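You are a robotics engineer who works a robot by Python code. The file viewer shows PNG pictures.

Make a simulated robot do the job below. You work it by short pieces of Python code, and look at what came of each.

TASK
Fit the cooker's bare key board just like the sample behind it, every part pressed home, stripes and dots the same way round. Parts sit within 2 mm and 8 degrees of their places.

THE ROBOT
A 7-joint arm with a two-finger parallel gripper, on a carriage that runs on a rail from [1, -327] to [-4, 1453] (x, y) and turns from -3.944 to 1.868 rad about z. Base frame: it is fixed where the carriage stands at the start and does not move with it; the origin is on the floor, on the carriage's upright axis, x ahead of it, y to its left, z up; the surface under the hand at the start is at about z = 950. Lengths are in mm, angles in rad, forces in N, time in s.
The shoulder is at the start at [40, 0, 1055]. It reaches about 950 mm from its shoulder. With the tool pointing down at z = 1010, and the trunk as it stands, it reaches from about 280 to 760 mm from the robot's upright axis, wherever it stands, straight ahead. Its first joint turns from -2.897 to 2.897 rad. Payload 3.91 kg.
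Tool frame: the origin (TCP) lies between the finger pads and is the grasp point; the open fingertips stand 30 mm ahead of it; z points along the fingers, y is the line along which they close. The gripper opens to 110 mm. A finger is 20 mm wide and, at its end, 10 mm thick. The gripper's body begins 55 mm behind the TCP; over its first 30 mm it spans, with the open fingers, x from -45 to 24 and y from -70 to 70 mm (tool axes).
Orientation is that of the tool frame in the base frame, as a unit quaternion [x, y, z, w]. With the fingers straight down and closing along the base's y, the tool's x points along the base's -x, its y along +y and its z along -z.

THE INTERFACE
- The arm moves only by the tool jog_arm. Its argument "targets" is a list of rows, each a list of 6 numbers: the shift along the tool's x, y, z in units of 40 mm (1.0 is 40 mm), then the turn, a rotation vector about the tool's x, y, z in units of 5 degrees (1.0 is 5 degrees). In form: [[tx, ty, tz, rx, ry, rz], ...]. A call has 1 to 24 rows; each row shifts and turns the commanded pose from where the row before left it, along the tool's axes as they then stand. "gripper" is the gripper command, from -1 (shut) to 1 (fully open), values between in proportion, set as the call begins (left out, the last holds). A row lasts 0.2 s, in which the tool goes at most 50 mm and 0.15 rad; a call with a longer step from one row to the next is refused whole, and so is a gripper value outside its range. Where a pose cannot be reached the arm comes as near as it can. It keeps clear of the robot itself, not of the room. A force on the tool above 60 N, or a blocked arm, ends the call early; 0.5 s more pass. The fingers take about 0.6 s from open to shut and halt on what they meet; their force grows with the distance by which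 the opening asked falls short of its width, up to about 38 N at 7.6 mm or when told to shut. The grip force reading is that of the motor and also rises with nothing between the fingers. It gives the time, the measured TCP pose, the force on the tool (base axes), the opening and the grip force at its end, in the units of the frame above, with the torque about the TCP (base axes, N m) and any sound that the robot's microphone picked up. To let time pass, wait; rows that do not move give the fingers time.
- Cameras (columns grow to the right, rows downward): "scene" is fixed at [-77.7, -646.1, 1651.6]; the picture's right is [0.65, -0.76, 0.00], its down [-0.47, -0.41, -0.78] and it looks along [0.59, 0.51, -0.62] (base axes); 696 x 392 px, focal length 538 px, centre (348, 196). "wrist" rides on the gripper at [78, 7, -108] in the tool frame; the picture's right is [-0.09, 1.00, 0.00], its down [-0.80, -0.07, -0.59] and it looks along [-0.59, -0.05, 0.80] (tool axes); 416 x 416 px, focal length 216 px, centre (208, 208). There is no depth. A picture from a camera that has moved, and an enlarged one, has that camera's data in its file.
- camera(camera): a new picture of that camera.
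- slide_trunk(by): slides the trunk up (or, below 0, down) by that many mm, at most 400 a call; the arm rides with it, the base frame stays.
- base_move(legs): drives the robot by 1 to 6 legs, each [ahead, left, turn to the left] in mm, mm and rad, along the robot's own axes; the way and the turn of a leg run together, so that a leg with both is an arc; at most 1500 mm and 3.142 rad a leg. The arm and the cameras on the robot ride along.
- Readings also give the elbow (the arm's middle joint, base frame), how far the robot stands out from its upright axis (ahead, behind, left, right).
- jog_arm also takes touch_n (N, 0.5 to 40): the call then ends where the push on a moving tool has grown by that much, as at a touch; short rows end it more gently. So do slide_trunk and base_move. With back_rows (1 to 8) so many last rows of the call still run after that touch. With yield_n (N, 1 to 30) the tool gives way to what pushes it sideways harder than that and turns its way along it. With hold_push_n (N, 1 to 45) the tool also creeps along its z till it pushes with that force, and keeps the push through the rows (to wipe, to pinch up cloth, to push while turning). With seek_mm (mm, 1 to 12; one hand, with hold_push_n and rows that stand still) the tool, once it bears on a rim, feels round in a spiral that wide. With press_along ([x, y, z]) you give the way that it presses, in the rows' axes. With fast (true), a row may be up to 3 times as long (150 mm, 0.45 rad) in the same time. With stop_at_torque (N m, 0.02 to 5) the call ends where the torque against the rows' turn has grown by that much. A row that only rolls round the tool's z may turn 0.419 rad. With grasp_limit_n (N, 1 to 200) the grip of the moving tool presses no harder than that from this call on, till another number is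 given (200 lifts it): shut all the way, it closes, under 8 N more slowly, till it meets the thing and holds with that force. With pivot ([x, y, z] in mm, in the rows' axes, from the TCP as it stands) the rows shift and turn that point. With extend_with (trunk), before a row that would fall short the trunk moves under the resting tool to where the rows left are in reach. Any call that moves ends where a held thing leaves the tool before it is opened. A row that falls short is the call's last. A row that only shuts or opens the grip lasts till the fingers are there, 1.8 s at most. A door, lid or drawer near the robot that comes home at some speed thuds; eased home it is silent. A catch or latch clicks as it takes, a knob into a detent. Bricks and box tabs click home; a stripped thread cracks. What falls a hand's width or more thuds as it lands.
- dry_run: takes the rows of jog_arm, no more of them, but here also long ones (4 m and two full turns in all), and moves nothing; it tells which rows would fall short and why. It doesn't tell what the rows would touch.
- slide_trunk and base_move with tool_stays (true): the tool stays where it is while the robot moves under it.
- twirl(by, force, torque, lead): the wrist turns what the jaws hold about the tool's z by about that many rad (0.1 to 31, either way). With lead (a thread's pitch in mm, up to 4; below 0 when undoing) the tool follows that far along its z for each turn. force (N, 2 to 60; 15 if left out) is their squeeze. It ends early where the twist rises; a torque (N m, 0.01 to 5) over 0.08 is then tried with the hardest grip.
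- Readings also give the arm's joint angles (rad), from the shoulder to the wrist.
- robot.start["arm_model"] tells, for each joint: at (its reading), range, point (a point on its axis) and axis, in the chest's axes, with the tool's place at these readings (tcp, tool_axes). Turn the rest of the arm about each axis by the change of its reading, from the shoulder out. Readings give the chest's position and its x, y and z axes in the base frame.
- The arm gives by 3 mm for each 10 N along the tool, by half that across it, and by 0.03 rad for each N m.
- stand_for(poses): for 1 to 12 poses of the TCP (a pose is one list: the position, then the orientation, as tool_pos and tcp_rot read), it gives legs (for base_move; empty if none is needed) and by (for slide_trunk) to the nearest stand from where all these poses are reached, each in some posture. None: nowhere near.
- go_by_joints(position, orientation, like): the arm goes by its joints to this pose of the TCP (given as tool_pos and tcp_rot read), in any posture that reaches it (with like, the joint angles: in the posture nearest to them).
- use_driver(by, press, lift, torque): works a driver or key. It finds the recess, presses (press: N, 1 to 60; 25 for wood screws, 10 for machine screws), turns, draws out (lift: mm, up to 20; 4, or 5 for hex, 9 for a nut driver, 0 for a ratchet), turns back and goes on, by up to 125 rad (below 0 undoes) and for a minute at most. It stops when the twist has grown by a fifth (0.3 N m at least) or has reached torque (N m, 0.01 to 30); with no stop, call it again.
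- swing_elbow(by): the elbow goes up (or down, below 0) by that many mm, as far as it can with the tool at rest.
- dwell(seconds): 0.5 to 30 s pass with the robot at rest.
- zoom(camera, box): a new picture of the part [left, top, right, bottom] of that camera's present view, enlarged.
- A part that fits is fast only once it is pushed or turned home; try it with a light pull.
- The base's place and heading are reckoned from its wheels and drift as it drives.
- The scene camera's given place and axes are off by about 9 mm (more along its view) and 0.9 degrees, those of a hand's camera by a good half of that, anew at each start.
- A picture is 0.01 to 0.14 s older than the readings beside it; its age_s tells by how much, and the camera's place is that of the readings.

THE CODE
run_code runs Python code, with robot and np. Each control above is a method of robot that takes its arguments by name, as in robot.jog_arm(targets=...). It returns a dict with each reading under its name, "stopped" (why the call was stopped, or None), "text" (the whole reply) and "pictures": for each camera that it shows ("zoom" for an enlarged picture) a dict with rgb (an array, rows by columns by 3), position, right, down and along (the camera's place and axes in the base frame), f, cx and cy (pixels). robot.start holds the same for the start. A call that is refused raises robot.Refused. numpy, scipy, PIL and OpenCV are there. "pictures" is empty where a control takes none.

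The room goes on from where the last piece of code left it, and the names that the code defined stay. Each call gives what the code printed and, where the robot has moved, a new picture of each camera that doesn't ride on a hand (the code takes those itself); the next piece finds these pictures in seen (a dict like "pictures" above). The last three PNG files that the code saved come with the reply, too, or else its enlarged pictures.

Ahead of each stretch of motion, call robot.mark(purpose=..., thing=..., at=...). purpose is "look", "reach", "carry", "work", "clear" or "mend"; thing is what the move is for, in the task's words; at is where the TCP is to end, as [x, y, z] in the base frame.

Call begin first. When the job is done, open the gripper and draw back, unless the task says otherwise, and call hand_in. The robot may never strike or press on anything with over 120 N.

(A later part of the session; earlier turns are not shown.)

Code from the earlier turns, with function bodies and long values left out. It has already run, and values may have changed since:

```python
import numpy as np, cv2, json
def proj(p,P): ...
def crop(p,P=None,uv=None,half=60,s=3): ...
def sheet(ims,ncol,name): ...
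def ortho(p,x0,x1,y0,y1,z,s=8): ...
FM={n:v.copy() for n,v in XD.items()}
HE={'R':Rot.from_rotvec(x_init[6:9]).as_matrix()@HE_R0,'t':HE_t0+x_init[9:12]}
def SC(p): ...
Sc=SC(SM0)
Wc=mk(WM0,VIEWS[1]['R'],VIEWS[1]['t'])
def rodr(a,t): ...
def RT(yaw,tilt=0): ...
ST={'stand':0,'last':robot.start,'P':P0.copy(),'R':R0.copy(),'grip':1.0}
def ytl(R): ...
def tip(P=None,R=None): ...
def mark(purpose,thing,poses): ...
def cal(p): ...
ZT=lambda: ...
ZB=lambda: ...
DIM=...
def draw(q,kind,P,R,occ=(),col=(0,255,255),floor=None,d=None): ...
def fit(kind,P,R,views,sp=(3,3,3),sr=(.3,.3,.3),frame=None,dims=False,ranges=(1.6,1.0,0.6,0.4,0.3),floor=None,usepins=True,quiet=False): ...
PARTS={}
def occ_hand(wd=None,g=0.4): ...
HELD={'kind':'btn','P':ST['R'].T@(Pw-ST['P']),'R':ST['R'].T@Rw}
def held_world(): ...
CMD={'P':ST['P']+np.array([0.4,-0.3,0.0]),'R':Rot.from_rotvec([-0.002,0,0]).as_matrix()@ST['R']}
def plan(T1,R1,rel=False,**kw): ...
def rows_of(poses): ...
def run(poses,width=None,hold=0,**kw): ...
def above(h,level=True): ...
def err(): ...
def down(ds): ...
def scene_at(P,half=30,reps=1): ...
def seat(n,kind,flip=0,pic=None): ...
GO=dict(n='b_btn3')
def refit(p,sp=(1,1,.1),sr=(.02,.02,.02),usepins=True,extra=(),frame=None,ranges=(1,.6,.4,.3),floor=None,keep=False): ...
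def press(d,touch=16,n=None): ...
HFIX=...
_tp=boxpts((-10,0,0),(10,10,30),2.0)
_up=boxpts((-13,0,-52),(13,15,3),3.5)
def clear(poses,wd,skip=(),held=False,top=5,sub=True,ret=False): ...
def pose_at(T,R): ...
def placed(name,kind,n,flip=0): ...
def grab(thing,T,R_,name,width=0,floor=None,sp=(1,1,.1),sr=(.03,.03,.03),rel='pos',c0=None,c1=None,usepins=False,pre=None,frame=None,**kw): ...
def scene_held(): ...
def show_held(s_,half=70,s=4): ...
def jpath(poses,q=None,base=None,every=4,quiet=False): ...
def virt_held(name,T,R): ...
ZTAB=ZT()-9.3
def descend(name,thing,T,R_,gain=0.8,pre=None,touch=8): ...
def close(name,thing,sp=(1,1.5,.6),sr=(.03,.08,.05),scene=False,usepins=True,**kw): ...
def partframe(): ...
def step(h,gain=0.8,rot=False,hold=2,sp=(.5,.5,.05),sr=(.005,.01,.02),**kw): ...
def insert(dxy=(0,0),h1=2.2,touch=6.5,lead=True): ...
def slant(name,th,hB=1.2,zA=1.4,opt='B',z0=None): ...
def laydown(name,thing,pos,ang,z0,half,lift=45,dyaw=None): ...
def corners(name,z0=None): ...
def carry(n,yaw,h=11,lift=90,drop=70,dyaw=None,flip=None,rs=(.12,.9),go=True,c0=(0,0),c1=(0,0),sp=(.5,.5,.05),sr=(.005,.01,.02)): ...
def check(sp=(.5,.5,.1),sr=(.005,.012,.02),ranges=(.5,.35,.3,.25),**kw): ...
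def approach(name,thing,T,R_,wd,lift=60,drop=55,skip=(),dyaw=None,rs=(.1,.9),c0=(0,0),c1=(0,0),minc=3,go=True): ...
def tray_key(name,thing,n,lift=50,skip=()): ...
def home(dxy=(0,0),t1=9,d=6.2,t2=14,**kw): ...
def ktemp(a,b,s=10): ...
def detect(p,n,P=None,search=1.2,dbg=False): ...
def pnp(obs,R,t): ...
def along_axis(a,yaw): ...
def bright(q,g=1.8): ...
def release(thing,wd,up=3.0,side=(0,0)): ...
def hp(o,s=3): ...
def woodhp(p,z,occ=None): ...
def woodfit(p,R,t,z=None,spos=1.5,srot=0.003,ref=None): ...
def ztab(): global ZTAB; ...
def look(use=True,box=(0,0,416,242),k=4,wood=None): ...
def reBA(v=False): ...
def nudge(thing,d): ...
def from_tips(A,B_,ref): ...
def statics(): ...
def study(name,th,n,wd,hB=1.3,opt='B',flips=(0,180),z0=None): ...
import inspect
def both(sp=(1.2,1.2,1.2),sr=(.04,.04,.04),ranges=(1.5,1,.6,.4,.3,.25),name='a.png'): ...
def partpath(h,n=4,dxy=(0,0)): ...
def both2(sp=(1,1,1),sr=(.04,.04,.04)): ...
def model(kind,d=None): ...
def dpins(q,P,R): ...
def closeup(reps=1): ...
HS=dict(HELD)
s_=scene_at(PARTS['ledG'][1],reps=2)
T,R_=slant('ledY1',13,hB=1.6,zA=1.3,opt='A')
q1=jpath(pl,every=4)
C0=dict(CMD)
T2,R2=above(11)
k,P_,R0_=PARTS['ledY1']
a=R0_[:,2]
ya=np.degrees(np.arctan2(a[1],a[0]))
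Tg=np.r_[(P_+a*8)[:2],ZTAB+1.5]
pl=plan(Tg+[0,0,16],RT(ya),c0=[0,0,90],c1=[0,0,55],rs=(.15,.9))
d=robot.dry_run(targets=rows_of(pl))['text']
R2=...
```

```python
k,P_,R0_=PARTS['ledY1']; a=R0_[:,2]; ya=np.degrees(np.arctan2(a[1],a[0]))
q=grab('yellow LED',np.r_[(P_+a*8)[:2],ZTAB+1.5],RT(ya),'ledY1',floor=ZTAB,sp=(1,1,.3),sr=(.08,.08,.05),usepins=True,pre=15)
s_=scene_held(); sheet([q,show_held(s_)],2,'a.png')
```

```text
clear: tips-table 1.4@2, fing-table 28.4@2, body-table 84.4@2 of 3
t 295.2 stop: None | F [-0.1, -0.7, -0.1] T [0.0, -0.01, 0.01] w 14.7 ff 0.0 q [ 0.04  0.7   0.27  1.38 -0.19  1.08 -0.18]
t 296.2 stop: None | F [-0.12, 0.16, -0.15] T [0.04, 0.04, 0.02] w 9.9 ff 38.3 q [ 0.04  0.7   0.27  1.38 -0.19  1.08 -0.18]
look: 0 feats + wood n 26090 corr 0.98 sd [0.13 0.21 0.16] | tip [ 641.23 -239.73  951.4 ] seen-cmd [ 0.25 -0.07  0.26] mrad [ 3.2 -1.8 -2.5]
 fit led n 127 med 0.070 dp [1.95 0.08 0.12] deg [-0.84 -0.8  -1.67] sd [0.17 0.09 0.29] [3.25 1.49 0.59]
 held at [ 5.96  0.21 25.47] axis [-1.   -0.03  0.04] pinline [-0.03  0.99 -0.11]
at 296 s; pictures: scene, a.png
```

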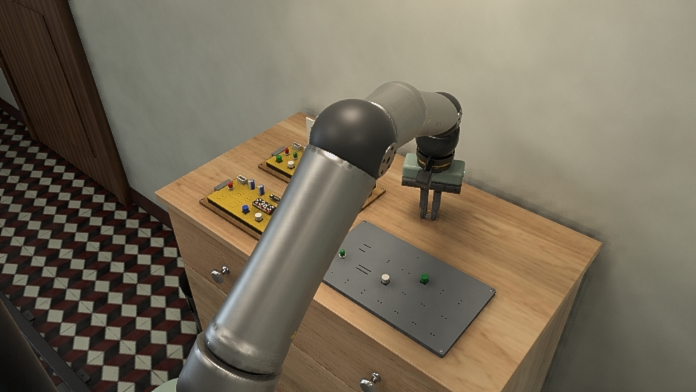

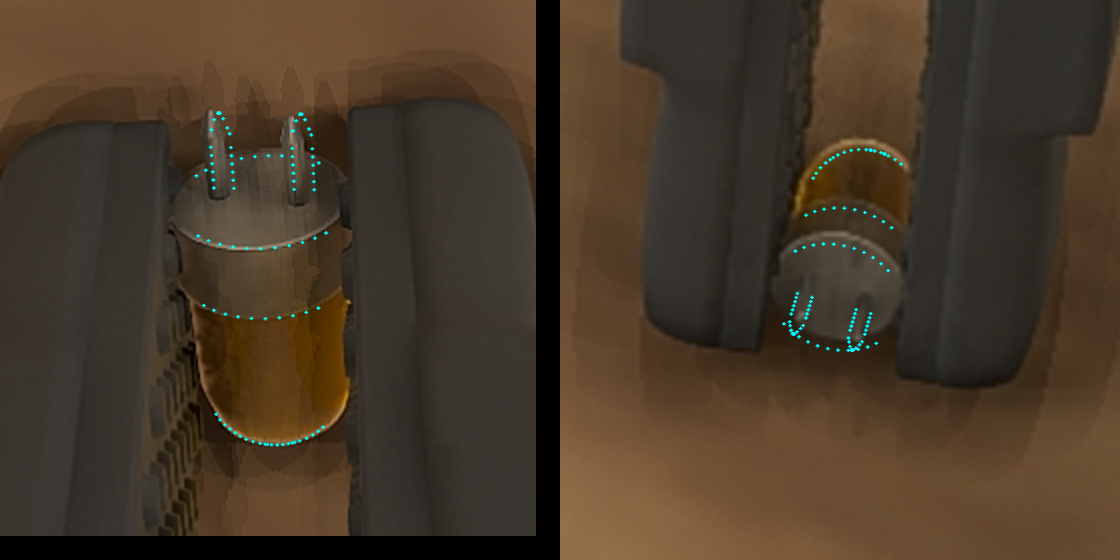

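```python
q=refit(closeup(),sp=(1.5,1.5,1.5),sr=(.08,.08,.08),frame=partframe(),extra=[s_],ranges=(1.5,1,.6,.4,.3,.25),keep=True); Pw,Rw=held_world(); print(Pw,Pw[2]-ZTAB,Rw[:,2],Rw[:,1])
a0=np.degrees(np.arctan2(Rw[1,2],Rw[0,2])); da=-92-a0
wts=np.array([.4,.8,1,1,1,1,1,.8,.4]); us=np.cumsum(wts)/wts.sum()
Pc,Rc=CMD['P'].copy(),CMD['R'].copy()
pl=[(Pc+[0,0,4.0],Rc)]+[(Pc+[0,0,4.0],Rc@rodr([0,0,1],-np.radians(da)*u)) for u in us]; pl.append((Pc+[0,0,1.8],pl[-1][1]))
print(np.round(ytl(pl[-1][1]),1)); jpath(pl,quiet=True); clear(pl,10,skip=['ledY1'],top=4); d=robot.dry_run(targets=rows_of(pl))['text']; print(d)
if 'every row' in d:
    mark('carry','yellow LED',pl); r=run(pl,hold=2); p=look(); s_=scene_held()
    q=refit(closeup(),sp=(.7,.7,.7),sr=(.05,.05,.05),frame=partframe(),extra=[],ranges=(1,.6,.4,.3,.25)); Pw,Rw=held_world(); print(Pw,Pw[2]-ZTAB,Rw[:,2],Rw[:,1], 'tip',tip()[2]-ZTAB)
    sheet([q,show_held(s_)],2,'a.png')
```

```text
fit led n 274 med 0.075 dp [-1.56 -0.4   2.38] deg [0.65 1.75 0.67] sd [0.13 0.05 0.16] [2.34 0.49 0.43]
[ 634.55 -243.03  958.35] 8.578080377022957 [ 0.91  0.41 -0.07] [-0.4   0.91  0.13]
[-91.   0.   0.]
   rows 11, least margin 0.92 at j6 row 0, max err 0.0, joint travel 1.9
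  clear: tips-table 3.2@10, fing-table 30.2@10, body-table 86.2@10 of 11
every row is in reach
t 298.9 stop: None | F [0.52, 0.33, -0.36] T [-0.02, -0.02, 0.01] w 9.9 ff 38.0 q [-0.25  0.69 -0.19  1.38  0.14  1.08  1.62]
look: 0 feats + wood n 26771 corr 0.97 sd [0.13 0.18 0.08] | tip [ 640.94 -239.37  953.57] seen-cmd [-0.09  0.31  0.58] mrad [ 1.5 -1.9  2.6]
 fit led n 134 med 0.051 dp [-0.1   0.15  0.07] deg [ 0.23 -0.07  0.27] sd [0.35 0.06 0.51] [2.4  0.68 0.58]
[ 641.04 -231.86  960.64] 10.869173580170582 [-0.03 -1.   -0.08] [ 0.99 -0.04  0.13] tip 3.7958884308663983
at 299 s; pictures: scene, a.png
```

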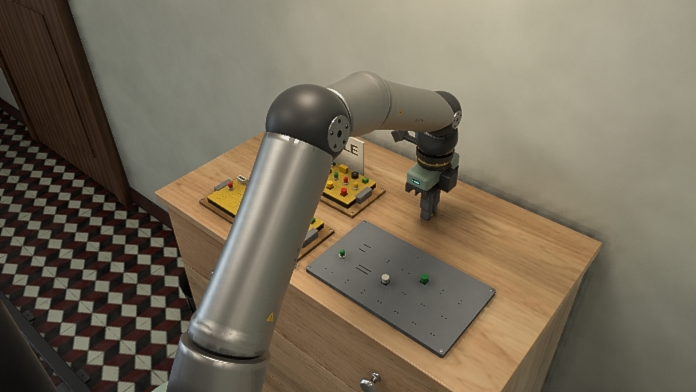

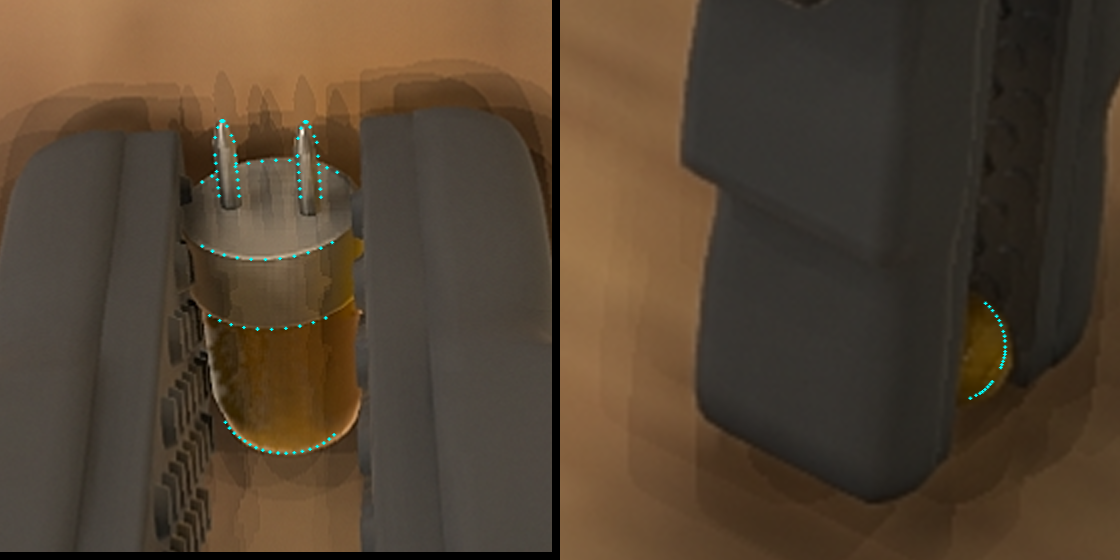

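```python
pl=down([1.1,2.2,3.2]); mark('carry','yellow LED',pl); r=run(pl,touch_n=3,hold=1); p=look(use=False); print('tip',tip()[2]-ZTAB)
PARTS['ledY1']=['led',*held_world()]
mark('clear','yellow LED',[(CMD['P'],CMD['R'])]); r=run([],width=15.5,hold=3); p=look()
k,P_,R0_=PARTS['ledY1']; 
# slide the guess along the camera ray onto the table
d=P_-p['position']; P0_=p['position']+d*(ZTAB+5.85-p['position'][2])/d[2]; P1_=np.r_[P_[:2],ZTAB+5.85]
res=[]
for Pi in (P0_,P1_):
    P2,R2,_=fit(k,Pi,R0_,[(p,occ_hand())],sp=(2,2,.1),sr=(.05,.2,.1),floor=ZTAB,ranges=(2,1.5,1,.6,.4,.3)); res.append((P2,R2)); print(P2,R2[:,2],R2[:,1])
sheet([draw(crop(p,P2+R2[:,2]*6,half=100,s=3),k,P2,R2,occ_hand(),floor=ZTAB) for P2,R2 in res],2,'a.png')
```

```text
t 300.0 stop: None | F [-1.0, -0.1, 0.1] T [0.01, 0.04, 0.0] w 9.9 ff 38.0 q [-0.25  0.7  -0.19  1.38  0.14  1.07  1.62]
look: 0 feats + wood n 26016 corr 0.97 sd [0.13 0.18 0.08] | tip [ 641.2  -239.35  950.09] seen-cmd [0.19 0.26 0.18] mrad [ 1.2 -1.8  3.4]
tip 0.3096586938276005
t 301.0 stop: None | F [0.08, -0.1, 0.13] T [0.01, -0.03, 0.0] w 16.0 ff 0.1 q [-0.25  0.7  -0.19  1.38  0.14  1.07  1.62]
look: 0 feats + wood n 25686 corr 0.97 sd [0.13 0.18 0.08] | tip [ 641.2  -239.37  950.1 ] seen-cmd [0.19 0.24 0.19] mrad [ 1.  -1.4  3.5]
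 fit led n 250 med 0.059 dp [0.64 0.65 0.  ] deg [-0.94 -2.34  1.06] sd [0.04 0.07 0.1 ] [0.48 3.04 0.35]
[ 641.84 -232.02  955.63] [-0.   -1.   -0.06] [ 0.98 -0.01  0.17]
 fit led n 251 med 0.065 dp [ 0.53 -0.17  0.01] deg [-1.12 -0.47  0.91] sd [0.04 0.07 0.1 ] [0.5  3.54 0.39]
[ 641.82 -232.01  955.63] [-0.01 -1.   -0.06] [ 0.99 -0.02  0.14]
at 301 s; pictures: scene, a.png
```

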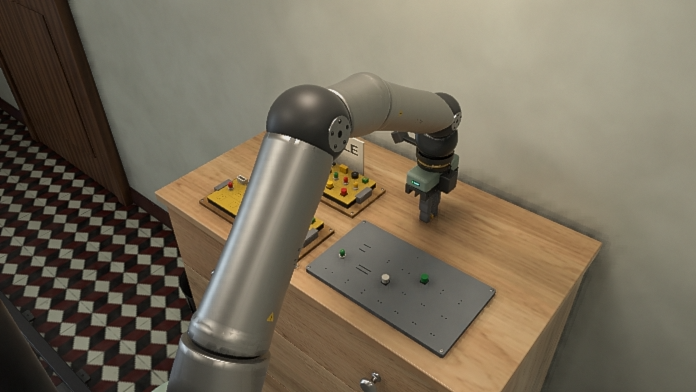

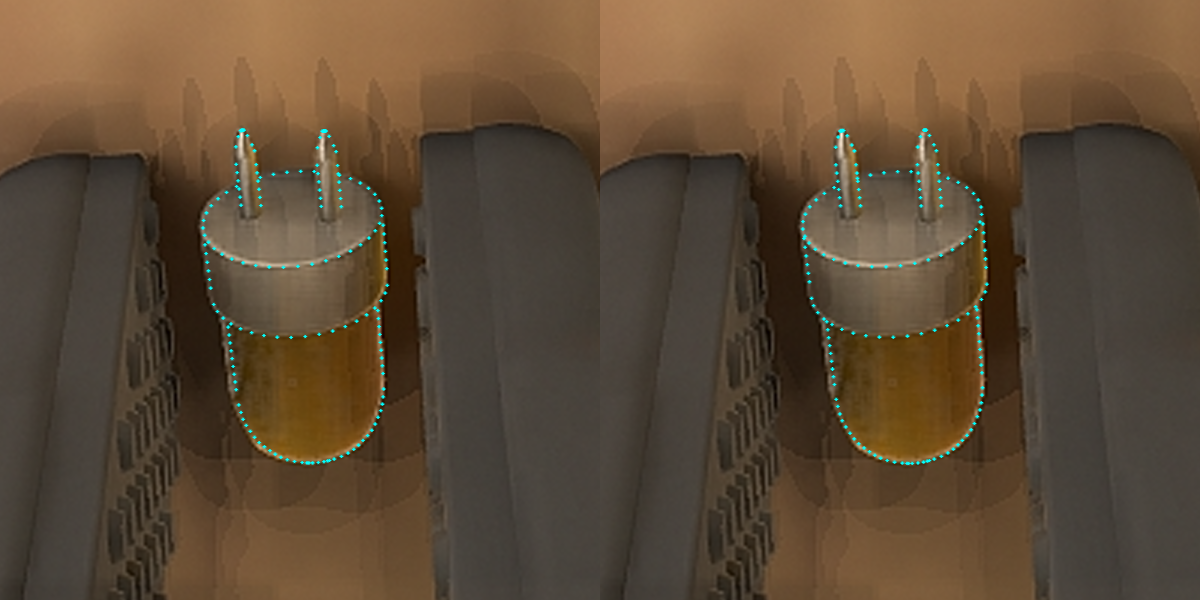

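```python
PARTS['ledY1']=['led',*res[1]]; PICV=p
for th in (58,61): study('ledY1',th,'b_led3',14,hB=1.3)
T,R_=slant('ledY1',60,hB=1.3,zA=1.2)
pl=plan(T+[0,-0.5,4.5],R_,c0=[0,0,10],c1=[0,0,5],rs=(0.05,1.0)); jpath(pl,quiet=True); clear(pl,19,skip=[],top=4); d=robot.dry_run(targets=rows_of(pl))['text']; print(d)
print([round(float(min((P+R@[x_,0,30])[2] for x_ in(-10,10))-ZTAB),1) for P,R in pl])
```

```text
ledY1 58 pick [-90.  61.   0.]  clear: tips-table 1.4@0, body-table 10.8@0, fing-table 11.8@0 of 1
    place flip 0 [172. -32.  -0.]  clear: tips-capL 0.2@0, tips-capT 1.0@0, tips-board 1.3@0, fing-capT 2.1@0 of 1
    place flip 180 [ -8. -32.  -0.]  clear: tips-board 1.3@0, tips-disp 5.2@0, tips-btnB 7.9@0, fing-btnB 9.6@0 of 1
ledY1 61 pick [-90.  64.   0.]  clear: tips-table 1.4@0, body-table 6.0@0, fing-table 10.5@0 of 1
    place flip 0 [172. -29.   0.]  clear: tips-capL 0.7@0, tips-capT 1.0@0, tips-board 1.3@0, fing-capT 3.0@0 of 1
    place flip 180 [ -8. -29.   0.]  clear: tips-board 1.3@0, tips-disp 5.1@0, tips-btnB 7.9@0, fing-btnB 10.4@0 of 1
   rows 11, least margin 0.68 at j6 row 10, max err 0.0, joint travel 0.8
  clear: tips-ledY1 3.1@0, tips-table 4.5@0, body-table 11.9@10, fing-table 15.2@10 of 11
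every row is in reach
[4.5, 6.3, 7.3, 7.8, 8.1, 8.3, 8.3, 8.1, 7.7, 7.0, 5.7]
at 301 s; pictures: scene
```

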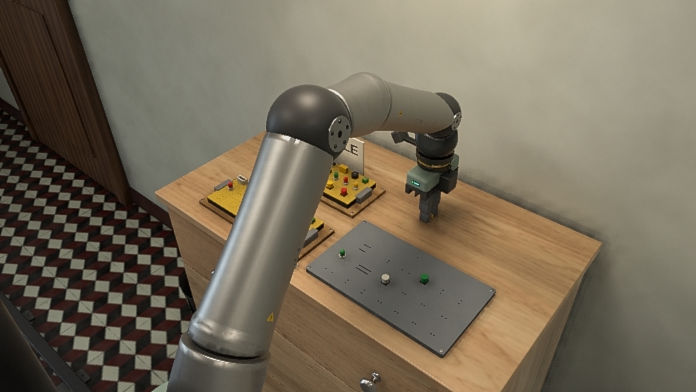

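```python
mark('reach','yellow LED',pl); r=run(pl,width=19.5,hold=2); p=look(); reBA(); p=cal(p)
k,P_,R0_=PARTS['ledY1']
P2,R2,_=fit(k,P_,R0_,[(p,occ_hand())],sp=(1,1,.1),sr=(.05,.1,.08),floor=ZTAB,ranges=(1.5,1,.6,.4,.3)); PARTS['ledY1']=[k,P2,R2]; print(P2,R2[:,2],R2[:,1]); corners('ledY1')
sheet([draw(crop(p,P2+R2[:,2]*6,half=100,s=3),k,P2,R2,occ_hand(),floor=ZTAB),seat('b_led5','led',0),seat('b_led6','led',0)],3,'a.png')
```

```text
t 303.7 stop: None | F [0.06, 0.23, -0.07] T [-0.01, 0.01, -0.02] w 20.0 ff 0.0 q [0.4  0.89 0.3  1.4  0.89 1.29 0.95]
look: 8 feats rms 0.018 sd [0.15 0.04 0.15] | tip [ 642.14 -238.81  964.75] seen-cmd [0.37 0.25 0.35] mrad [-1.8 -1.5  0.8]
 fit led n 258 med 0.051 dp [0.03 0.11 0.01] deg [-0.3  -1.7  -0.61] sd [0.05 0.1  0.1 ] [0.7  3.18 0.43]
[ 641.85 -231.9   955.64] [-0.02 -1.   -0.05] [ 0.98 -0.03  0.17]
   low corner 6.06 over surface, board-side corner h 1.46, sideways -0.46
 fit led n 215 med 0.071 dp [-0.15  0.13  0.35] deg [-0.18 -0.64 -0.1 ] sd [0.11 0.12 0.18] [0.69 0.62 1.68]
 fit led n 206 med 0.090 dp [-0.06  0.05  0.17] deg [ 0.42 -0.14  0.01] sd [0.11 0.12 0.18] [0.74 0.64 1.69]
at 304 s; pictures: scene, a.png
```

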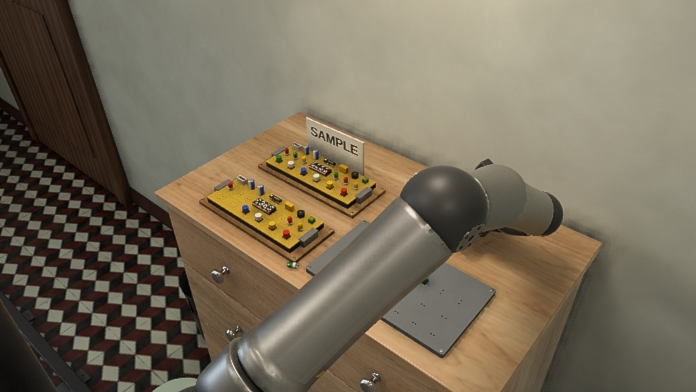

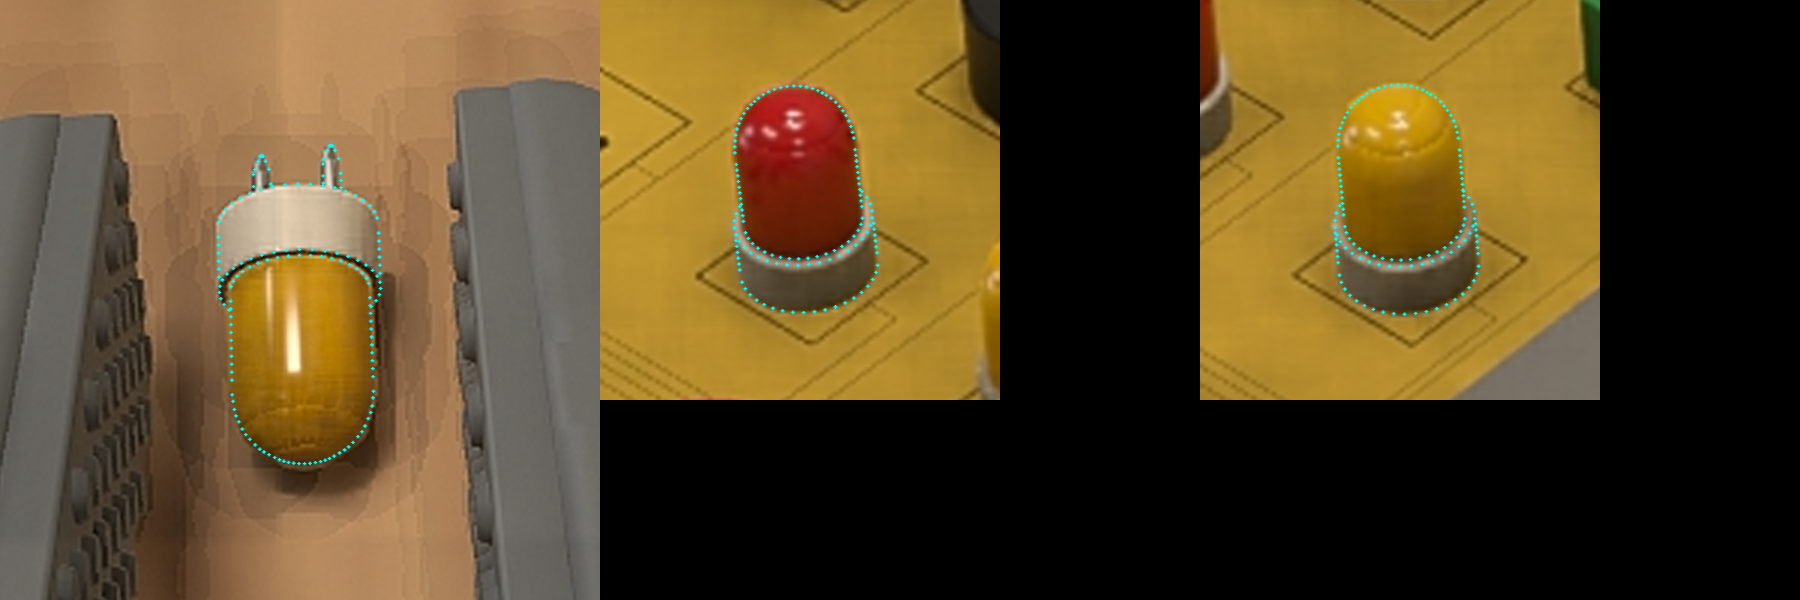

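```python
T,R_=slant('ledY1',60,hB=1.3,zA=1.2)
p=descend('ledY1','yellow LED',T,R_,pre=15)
k,P_,R0_=PARTS['ledY1']; sheet([draw(crop(p,P_+R0_[:,2]*6,half=100,s=3),k,P_,R0_,occ_hand(),floor=ZTAB)],1,'a.png')
```

```text
clear: tips-table 1.0@2, body-table 7.6@2, fing-table 10.6@2 of 3
t 304.9 stop: None | F [0.19, 0.12, -0.14] T [-0.02, 0.02, 0.02] w 15.0 ff 0.1 q [0.4  0.89 0.3  1.41 0.9  1.28 0.94]
look: 7 feats rms 0.018 sd [0.19 0.09 0.19] + wood n 30373 corr 0.99 sd [0.06 0.07 0.05] | tip [ 642.35 -239.03  959.75] seen-cmd [ 0.85 -0.44  0.1 ] mrad [ 3.6 -2.1  0.7]
   low corner 1.06 over surface, board-side corner h 1.93, sideways -0.64
at 305 s; pictures: scene, a.png
```

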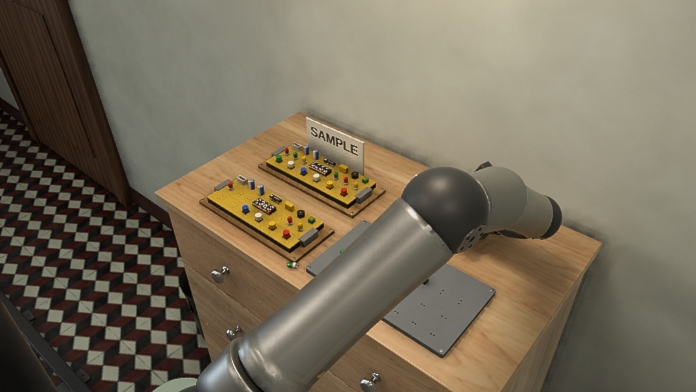

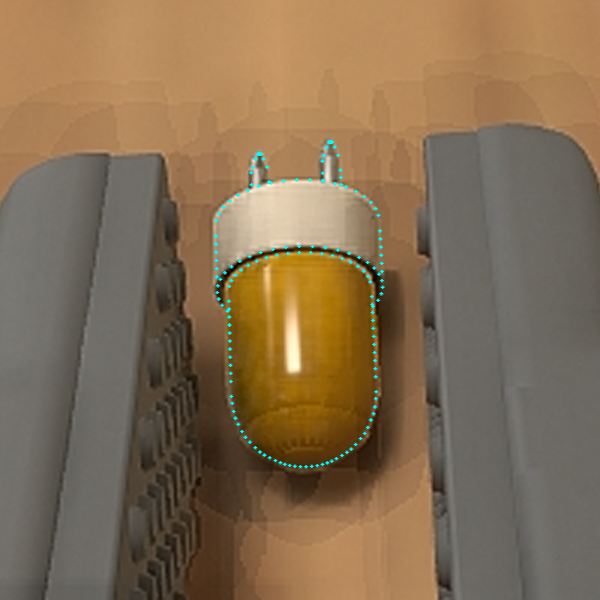

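```python
o=close('ledY1','yellow LED',sp=(.7,.7,.2),sr=(.15,.015,.06)); sheet(o,1,'a.png')
carry('b_led3',-8,h=11.5,lift=85,drop=95,go=False)
```

```text
t 305.9 stop: None | F [0.09, -0.06, 0.1] T [0.02, -0.01, -0.01] w 8.6 ff 37.6 q [0.4  0.89 0.3  1.41 0.89 1.28 0.95]
look: 7 feats rms 0.006 sd [0.14 0.04 0.15] + wood n 30752 corr 0.99 sd [0.06 0.06 0.05] | tip [ 641.97 -238.73  959.64] seen-cmd [ 0.3  -0.06 -0.04] mrad [-2.8  4.8  0.5]
 fit led n 118 med 0.082 dp [-0.46 -0.35  0.04] deg [-0.47 -0.92 -0.47] sd [0.14 0.09 0.19] [3.86 0.61 0.68]
 held at [-0.17 -0.24 38.28] axis [-0.49 -0.01 -0.87] pinline [ 0.14  0.99 -0.09]
   low corner 0.97 over surface, board-side corner h 2.27, sideways -0.34
  to [427.82  61.62 992.37] [ -9.5 -29.2  -0.5]
  clear: tips-board 2.1@0, tips-disp 4.8@0, tips-btnB 8.1@0, fing-btnB 11.5@0 of 1
   rows 20, least margin 0.67 at j6 row 6, max err 0.0, joint travel 1.8
  path: [('part-board', np.float64(5.5), 18.0), ('tips-disp', np.float64(12.3), 18.0), ('tips-btnB', np.float64(13.3), 18.0), ('tips-board', np.float64(13.6), 18.0), ('part-capL', np.float64(16.3), 16.5)]
NOT RUN every row is in reach
at 306 s; pictures: scene, a.png
```

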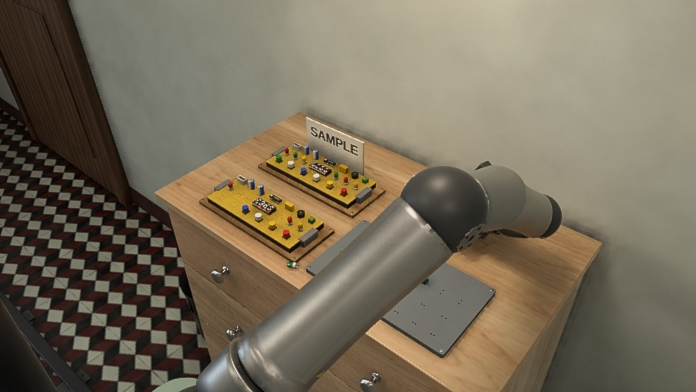

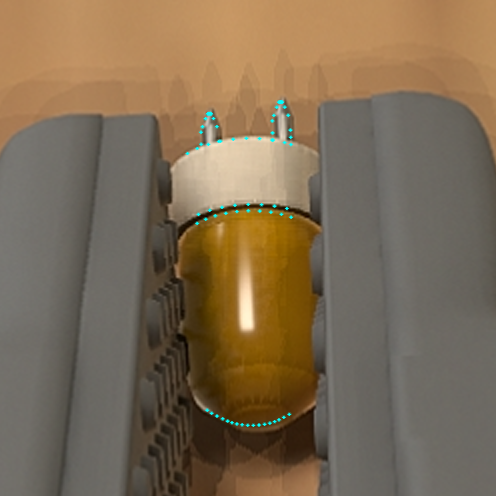

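```python
q=carry('b_led3',-8,h=11.5,lift=85,drop=95)
if q:
    s_=scene_held(); sheet([q,show_held(s_)],2,'a.png')
```

```text
to [427.82  61.62 992.37] [ -9.5 -29.2  -0.5]
  clear: tips-board 2.1@0, tips-disp 4.8@0, tips-btnB 8.1@0, fing-btnB 11.5@0 of 1
   rows 20, least margin 0.67 at j6 row 6, max err 0.0, joint travel 1.8
  path: [('part-board', np.float64(5.5), 18.0), ('tips-disp', np.float64(12.3), 18.0), ('tips-btnB', np.float64(13.3), 18.0), ('tips-board', np.float64(13.6), 18.0), ('part-capL', np.float64(16.3), 16.5)]
t 310.4 stop: None | F [-0.04, 0.06, 0.15] T [0.01, -0.01, 0.02] w 8.6 ff 39.1 q [-0.82  0.4   0.19  1.86 -0.76  0.83  1.66]
look: 36 feats rms 0.020 sd [0.06 0.03 0.09] | tip [427.81  61.97 991.33] seen-cmd [-0.01  0.35 -1.04] mrad [ 1.1 -0.5 -1. ]
it 4 HE t [  83.2     7.76 -117.49] sd [0.1  0.09 0.17] rot mrad [10.24 -2.13 -7.07] sd [0.25 0.24 0.34] z [960.14 974.15] [0.16 0.16] scale 1.0003 [0.01 0.09 0.01 0.  ]
 fit led n 116 med 0.054 dp [-0.05  0.23  0.  ] deg [-0.    0.45  0.44] sd [0.07 0.07 0.05] [0.29 0.47 0.52]
  pin tips - holes [-0.16  0.58  4.51] base h 10.51 tilt/yaw deg [-0.3   0.51 -0.05]
at 310 s; pictures: scene, a.png
```

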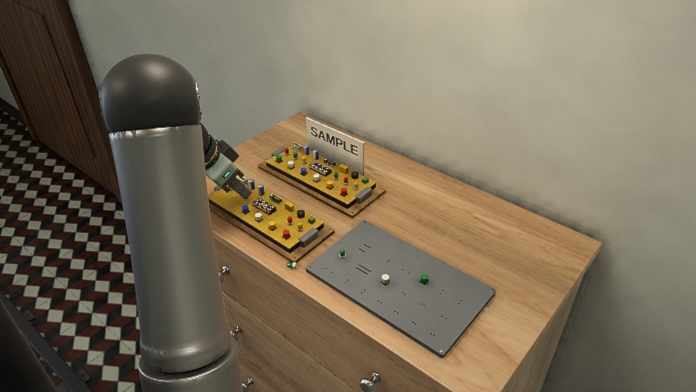

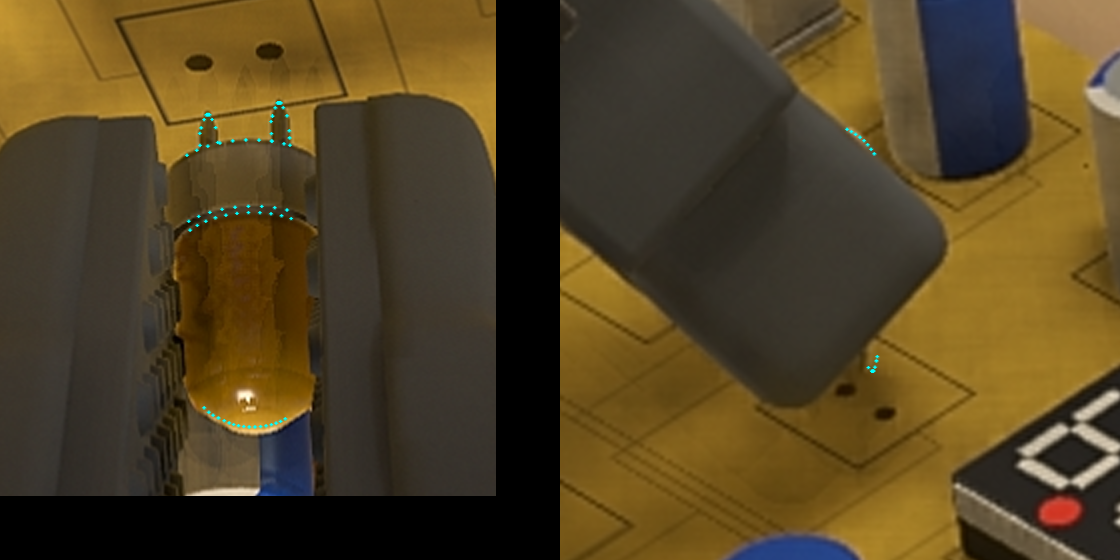

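```python
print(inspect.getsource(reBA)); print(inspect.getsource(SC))
Pw,Rw=held_world(); tips_=[Pw+Rw@[0,s*2.5,-6] for s in(-1,1)]
s_=scene_at(Pw,reps=4)
c=crop(s_,Pw-[0,0,6],half=30,s=12); c2=crop(s_,Pw-[0,0,6],half=30,s=12)
for t_ in tips_+[FM['b_led3a'],FM['b_led3b']]:
    u,v=proj(c2,t_); print(u,v); cv2.circle(c2['rgb'],(int(u),int(v)),3,(0,255,255),-1)
sheet([bright(c['rgb']) if callable(bright) else c,c2],2,'a.png'); print(HELD['P'],HELD['P0'])
```

```text
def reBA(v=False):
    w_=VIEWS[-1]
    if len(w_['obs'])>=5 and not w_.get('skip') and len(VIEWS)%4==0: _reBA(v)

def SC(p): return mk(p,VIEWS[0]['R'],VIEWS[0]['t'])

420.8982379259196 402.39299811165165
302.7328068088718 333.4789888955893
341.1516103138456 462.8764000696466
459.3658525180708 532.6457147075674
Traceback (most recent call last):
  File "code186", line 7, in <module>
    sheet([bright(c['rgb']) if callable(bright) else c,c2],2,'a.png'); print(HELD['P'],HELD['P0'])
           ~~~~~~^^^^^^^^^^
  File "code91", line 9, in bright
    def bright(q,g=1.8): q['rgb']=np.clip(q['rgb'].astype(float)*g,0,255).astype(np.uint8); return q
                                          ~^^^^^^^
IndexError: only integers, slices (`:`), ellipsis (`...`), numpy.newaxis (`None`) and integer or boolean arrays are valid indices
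at 310 s; pictures: 2783_zoom.png, 2784_zoom.png, 2785_zoom.png
```

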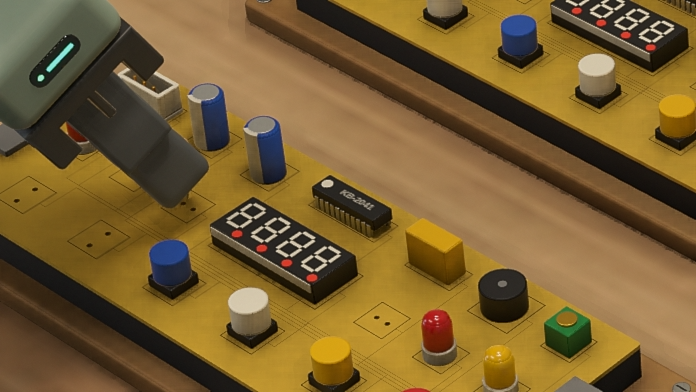

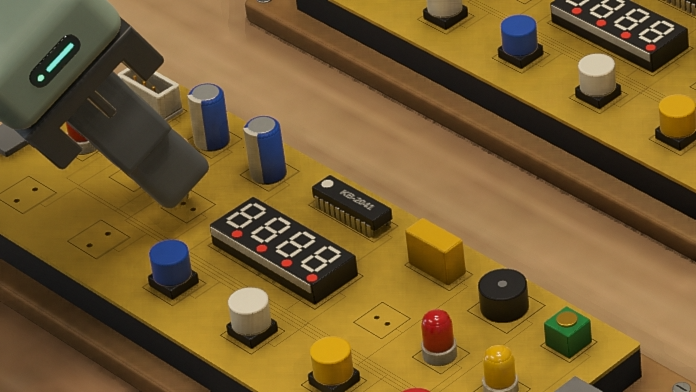

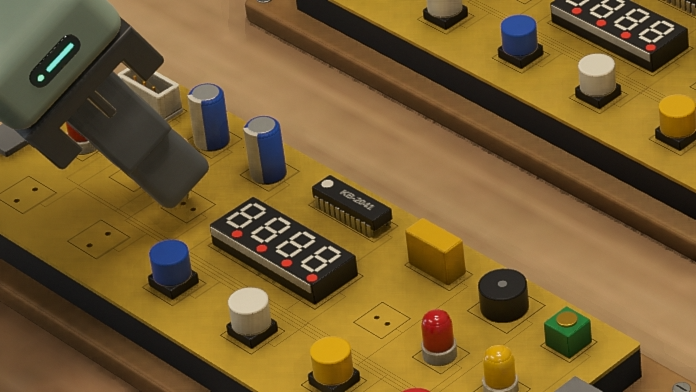

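```python
sheet([bright(c),bright(c2)],2,'a.png'); print(HELD['P'],HELD['P0'],ZTAB,ZT())
```

```text
[ 0.02  0.04 37.74] [-0.01 -0.18 37.69] 950.1929689669466 960.1429689669467
at 310 s; pictures: a.png
```

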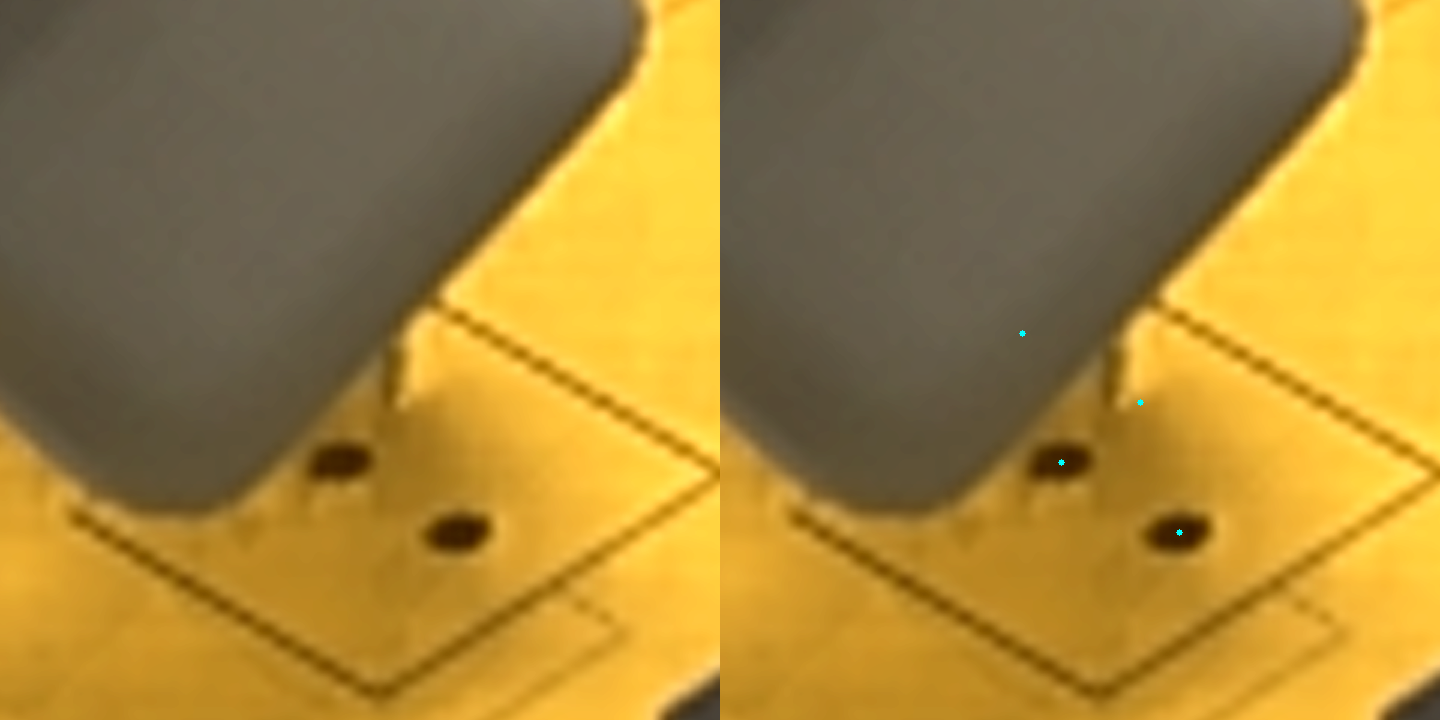

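```python
d=HE['t']-HELD['P']; d/=np.linalg.norm(d); HELD['P']=HELD['P']+0.78*d; HELD['P0'],HELD['R0']=HELD['P'].copy(),HELD['R'].copy(); err()
def pinview(half=30,s=12):
    Pw,Rw=held_world(); s_=scene_at(Pw,reps=3); c2=bright(crop(s_,Pw-[0,0,6],half=half,s=s),1.5)
    for t_ in [Pw+Rw@[0,s*2.5,-6] for s in(-1,1)]:
        u,v=proj(c2,t_); cv2.circle(c2['rgb'],(int(u),int(v)),3,(0,255,255),-1)
    return c2
q=step(7.2,sp=(.2,.2,.05),hold=3); sheet([q,pinview()],2,'a.png')
```

```text
pin tips - holes [-0.8   0.72  4.93] base h 10.93 tilt/yaw deg [-0.3   0.51 -0.05]
t 311.3 stop: None | F [0.18, -0.21, 0.04] T [0.0, -0.05, 0.01] w 8.6 ff 37.5 q [-0.82  0.4   0.19  1.86 -0.77  0.82  1.66]
look: 33 feats rms 0.024 sd [0.07 0.03 0.09] | tip [428.86  61.11 987.43] seen-cmd [ 0.22 -0.07 -1.09] mrad [ 1.1 -0.4 -1.5]
 fit led n 114 med 0.030 dp [ 0.02  0.01 -0.  ] deg [-0.    0.06 -0.09] sd [0.06 0.07 0.05] [0.29 0.42 0.55]
  pin tips - holes [ 0.07 -0.18  0.96] base h 6.96 tilt/yaw deg [-0.18  0.55 -0.09]
at 311 s; pictures: scene, a.png
```

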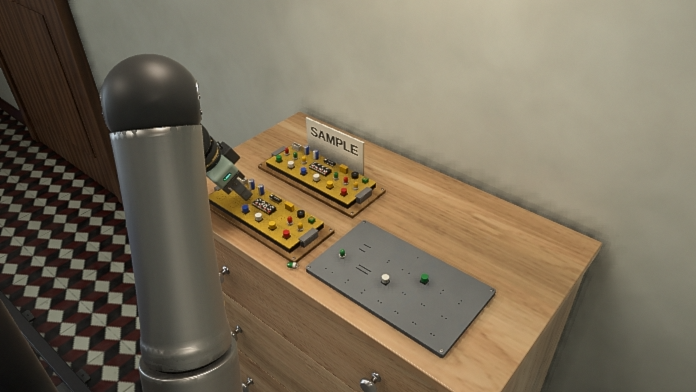

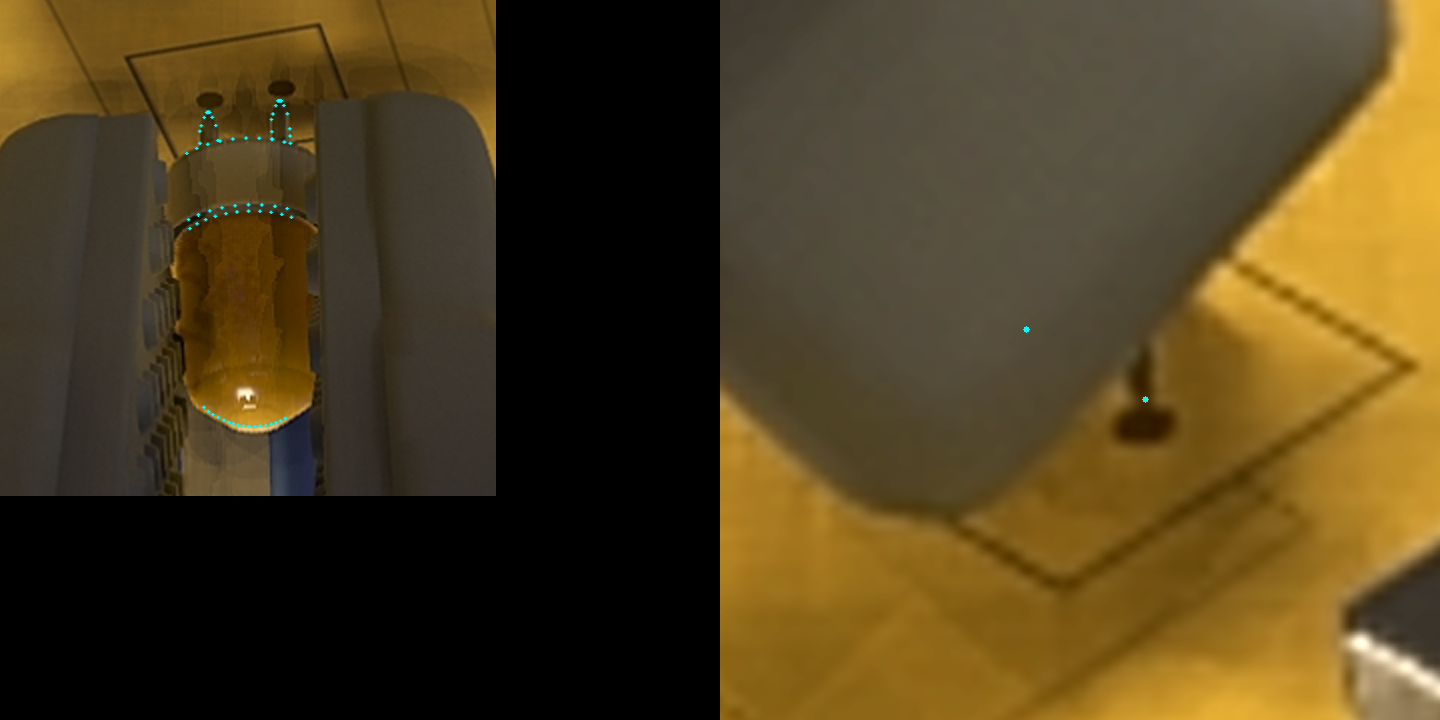

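```python
r=insert(dxy=(0.05,-0.1),h1=2.2,touch=9,lead=False)
p=look(use=False); e=err()
if not r['stopped'] and e[2]<-0.9: r=press(7.4,touch=14)
q=check(sp=(.3,.3,.3),sr=(.01,.03,.02)); sheet([q],1,'a.png')
```

```text
t 312.8 stop: None | F [-0.1, 0.4, 3.1] T [-0.04, -0.06, -0.03] w 8.6 ff 38.2 q [-0.82  0.41  0.18  1.86 -0.78  0.82  1.67]
look: 28 feats rms 0.022 sd [0.07 0.03 0.09] | tip [428.84  61.78 985.14] seen-cmd [0.17 0.53 1.6 ] mrad [ 0.9 -3.8 -1.2]
  pin tips - holes [ 0.09  0.48 -1.32] base h 4.68 tilt/yaw deg [-0.18  0.35 -0.09]
t 314.6 stop: None | F [0.28, -1.2, 8.74] T [-0.07, -0.19, -0.05] w 8.6 ff 37.7 q [-0.83  0.41  0.18  1.87 -0.79  0.81  1.69]
   > heard: snap
look: 26 feats rms 0.021 sd [0.06 0.03 0.09] | tip [428.72  61.73 980.4 ] seen-cmd [0.06 0.48 4.26] mrad [ 0.7 -8.1 -0.1]
 fit led n 55 med 0.026 dp [ 0.03 -0.03 -0.01] deg [-0.    0.02 -0.12] sd [0.2  0.22 0.27] [0.57 1.42 0.95]
  pin tips - holes [ 0.03  0.4  -6.03] base h -0.03 tilt/yaw deg [-0.18  0.06 -0.03]
at 315 s; pictures: scene, a.png
```

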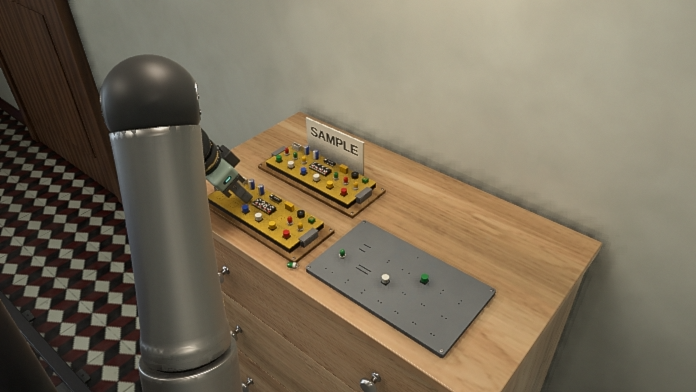

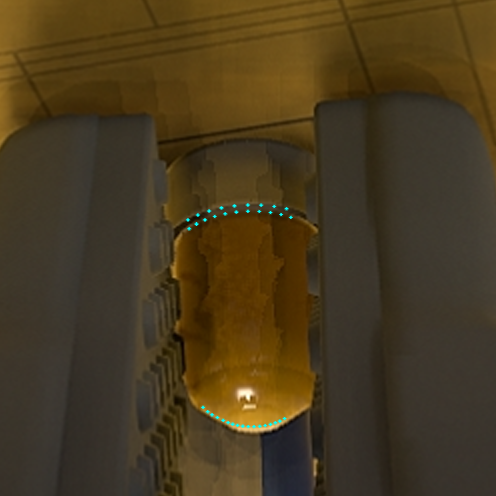

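```python
r=press(1.0,touch=5); p=look(use=False); err()
placed('ledY1','led','b_led3',GO['flip']); HS=dict(HELD)
k,P_,R0_=PARTS['ledG']; s_=scene_at(P_,reps=3)
P2,R2,_=fit(k,P_,R0_,[(s_,()),(cal(Wc) if 'view' in Wc else Wc,())],sp=(1,1,.3),sr=(.05,.05,.05),floor=ZTAB,ranges=(1,.6,.4,.3)); print(P2,R2[:,2],R2[:,1],P2[2]-ZTAB)
def orthoimg(p,z,x0=350,x1=400,y0=-170,y1=-105,s=12):
    o=ortho(p,x0,x1,y0,y1,z,s).copy()
    for x in range(x0,x1+1,5): cv2.line(o,(0,int((x1-x)*s)),(6,int((x1-x)*s)),(255,255,255),1); cv2.putText(o,str(x),(8,int((x1-x)*s)+4),0,.4,(255,255,255),1)
    for y in range(y0,y1+1,5): cv2.line(o,(int((y1-y)*s),0),(int((y1-y)*s),6),(255,255,255),1); cv2.putText(o,str(y),(int((y1-y)*s)-14,18),0,.4,(255,255,255),1)
    return o
a=R2[:,2].copy(); a[2]=0; a/=np.linalg.norm(a); n_=np.array([a[1],-a[0],0])
ims=[]
for v in (s_,Wc):
    o=orthoimg(v,ZT())
    for s0,s1 in ((-17.5,-7.5),(20,30)):
        pts=np.array([P2+a*s+n_*t for s,t in((s0,-13),(s1,-13),(s1,7),(s0,7))]); cv2.polylines(o,[np.c_[(-105-pts[:,1])*12,(400-pts[:,0])*12].astype(np.int32)],True,(0,255,255),1,cv2.LINE_AA)
    ims.append(o)
sheet(ims,2,'a.png'); print(_tp.min(0),_tp.max(0),_up.min(0),_up.max(0))
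```

```text
t 315.4 stop: None | F [-0.89, 0.27, 11.03] T [-0.04, -0.17, -0.04] w 8.6 ff 38.4 q [-0.83  0.41  0.18  1.87 -0.79  0.81  1.69]
look: 26 feats rms 0.022 sd [0.06 0.03 0.09] | tip [428.71  61.71 980.33] seen-cmd [0.04 0.47 5.19] mrad [ 2.2 -8.8  1. ]
  pin tips - holes [ 0.02  0.4  -6.1 ] base h -0.10 tilt/yaw deg [-0.09  0.02  0.03]
 fit led n 485 med 0.097 dp [ 0.01  0.03 -0.02] deg [-0.2   0.34 -0.06] sd [0.04 0.05 0.1 ] [0.81 1.41 0.27]
[ 371.72 -133.2   955.86] [-0.48  0.87 -0.07] [-0.87 -0.46  0.17] 5.670752359096809
[-10.   0.   0.] [10. 10. 30.] [-13.   0. -52.] [13. 15.  3.]
at 315 s; pictures: scene, a.png
```

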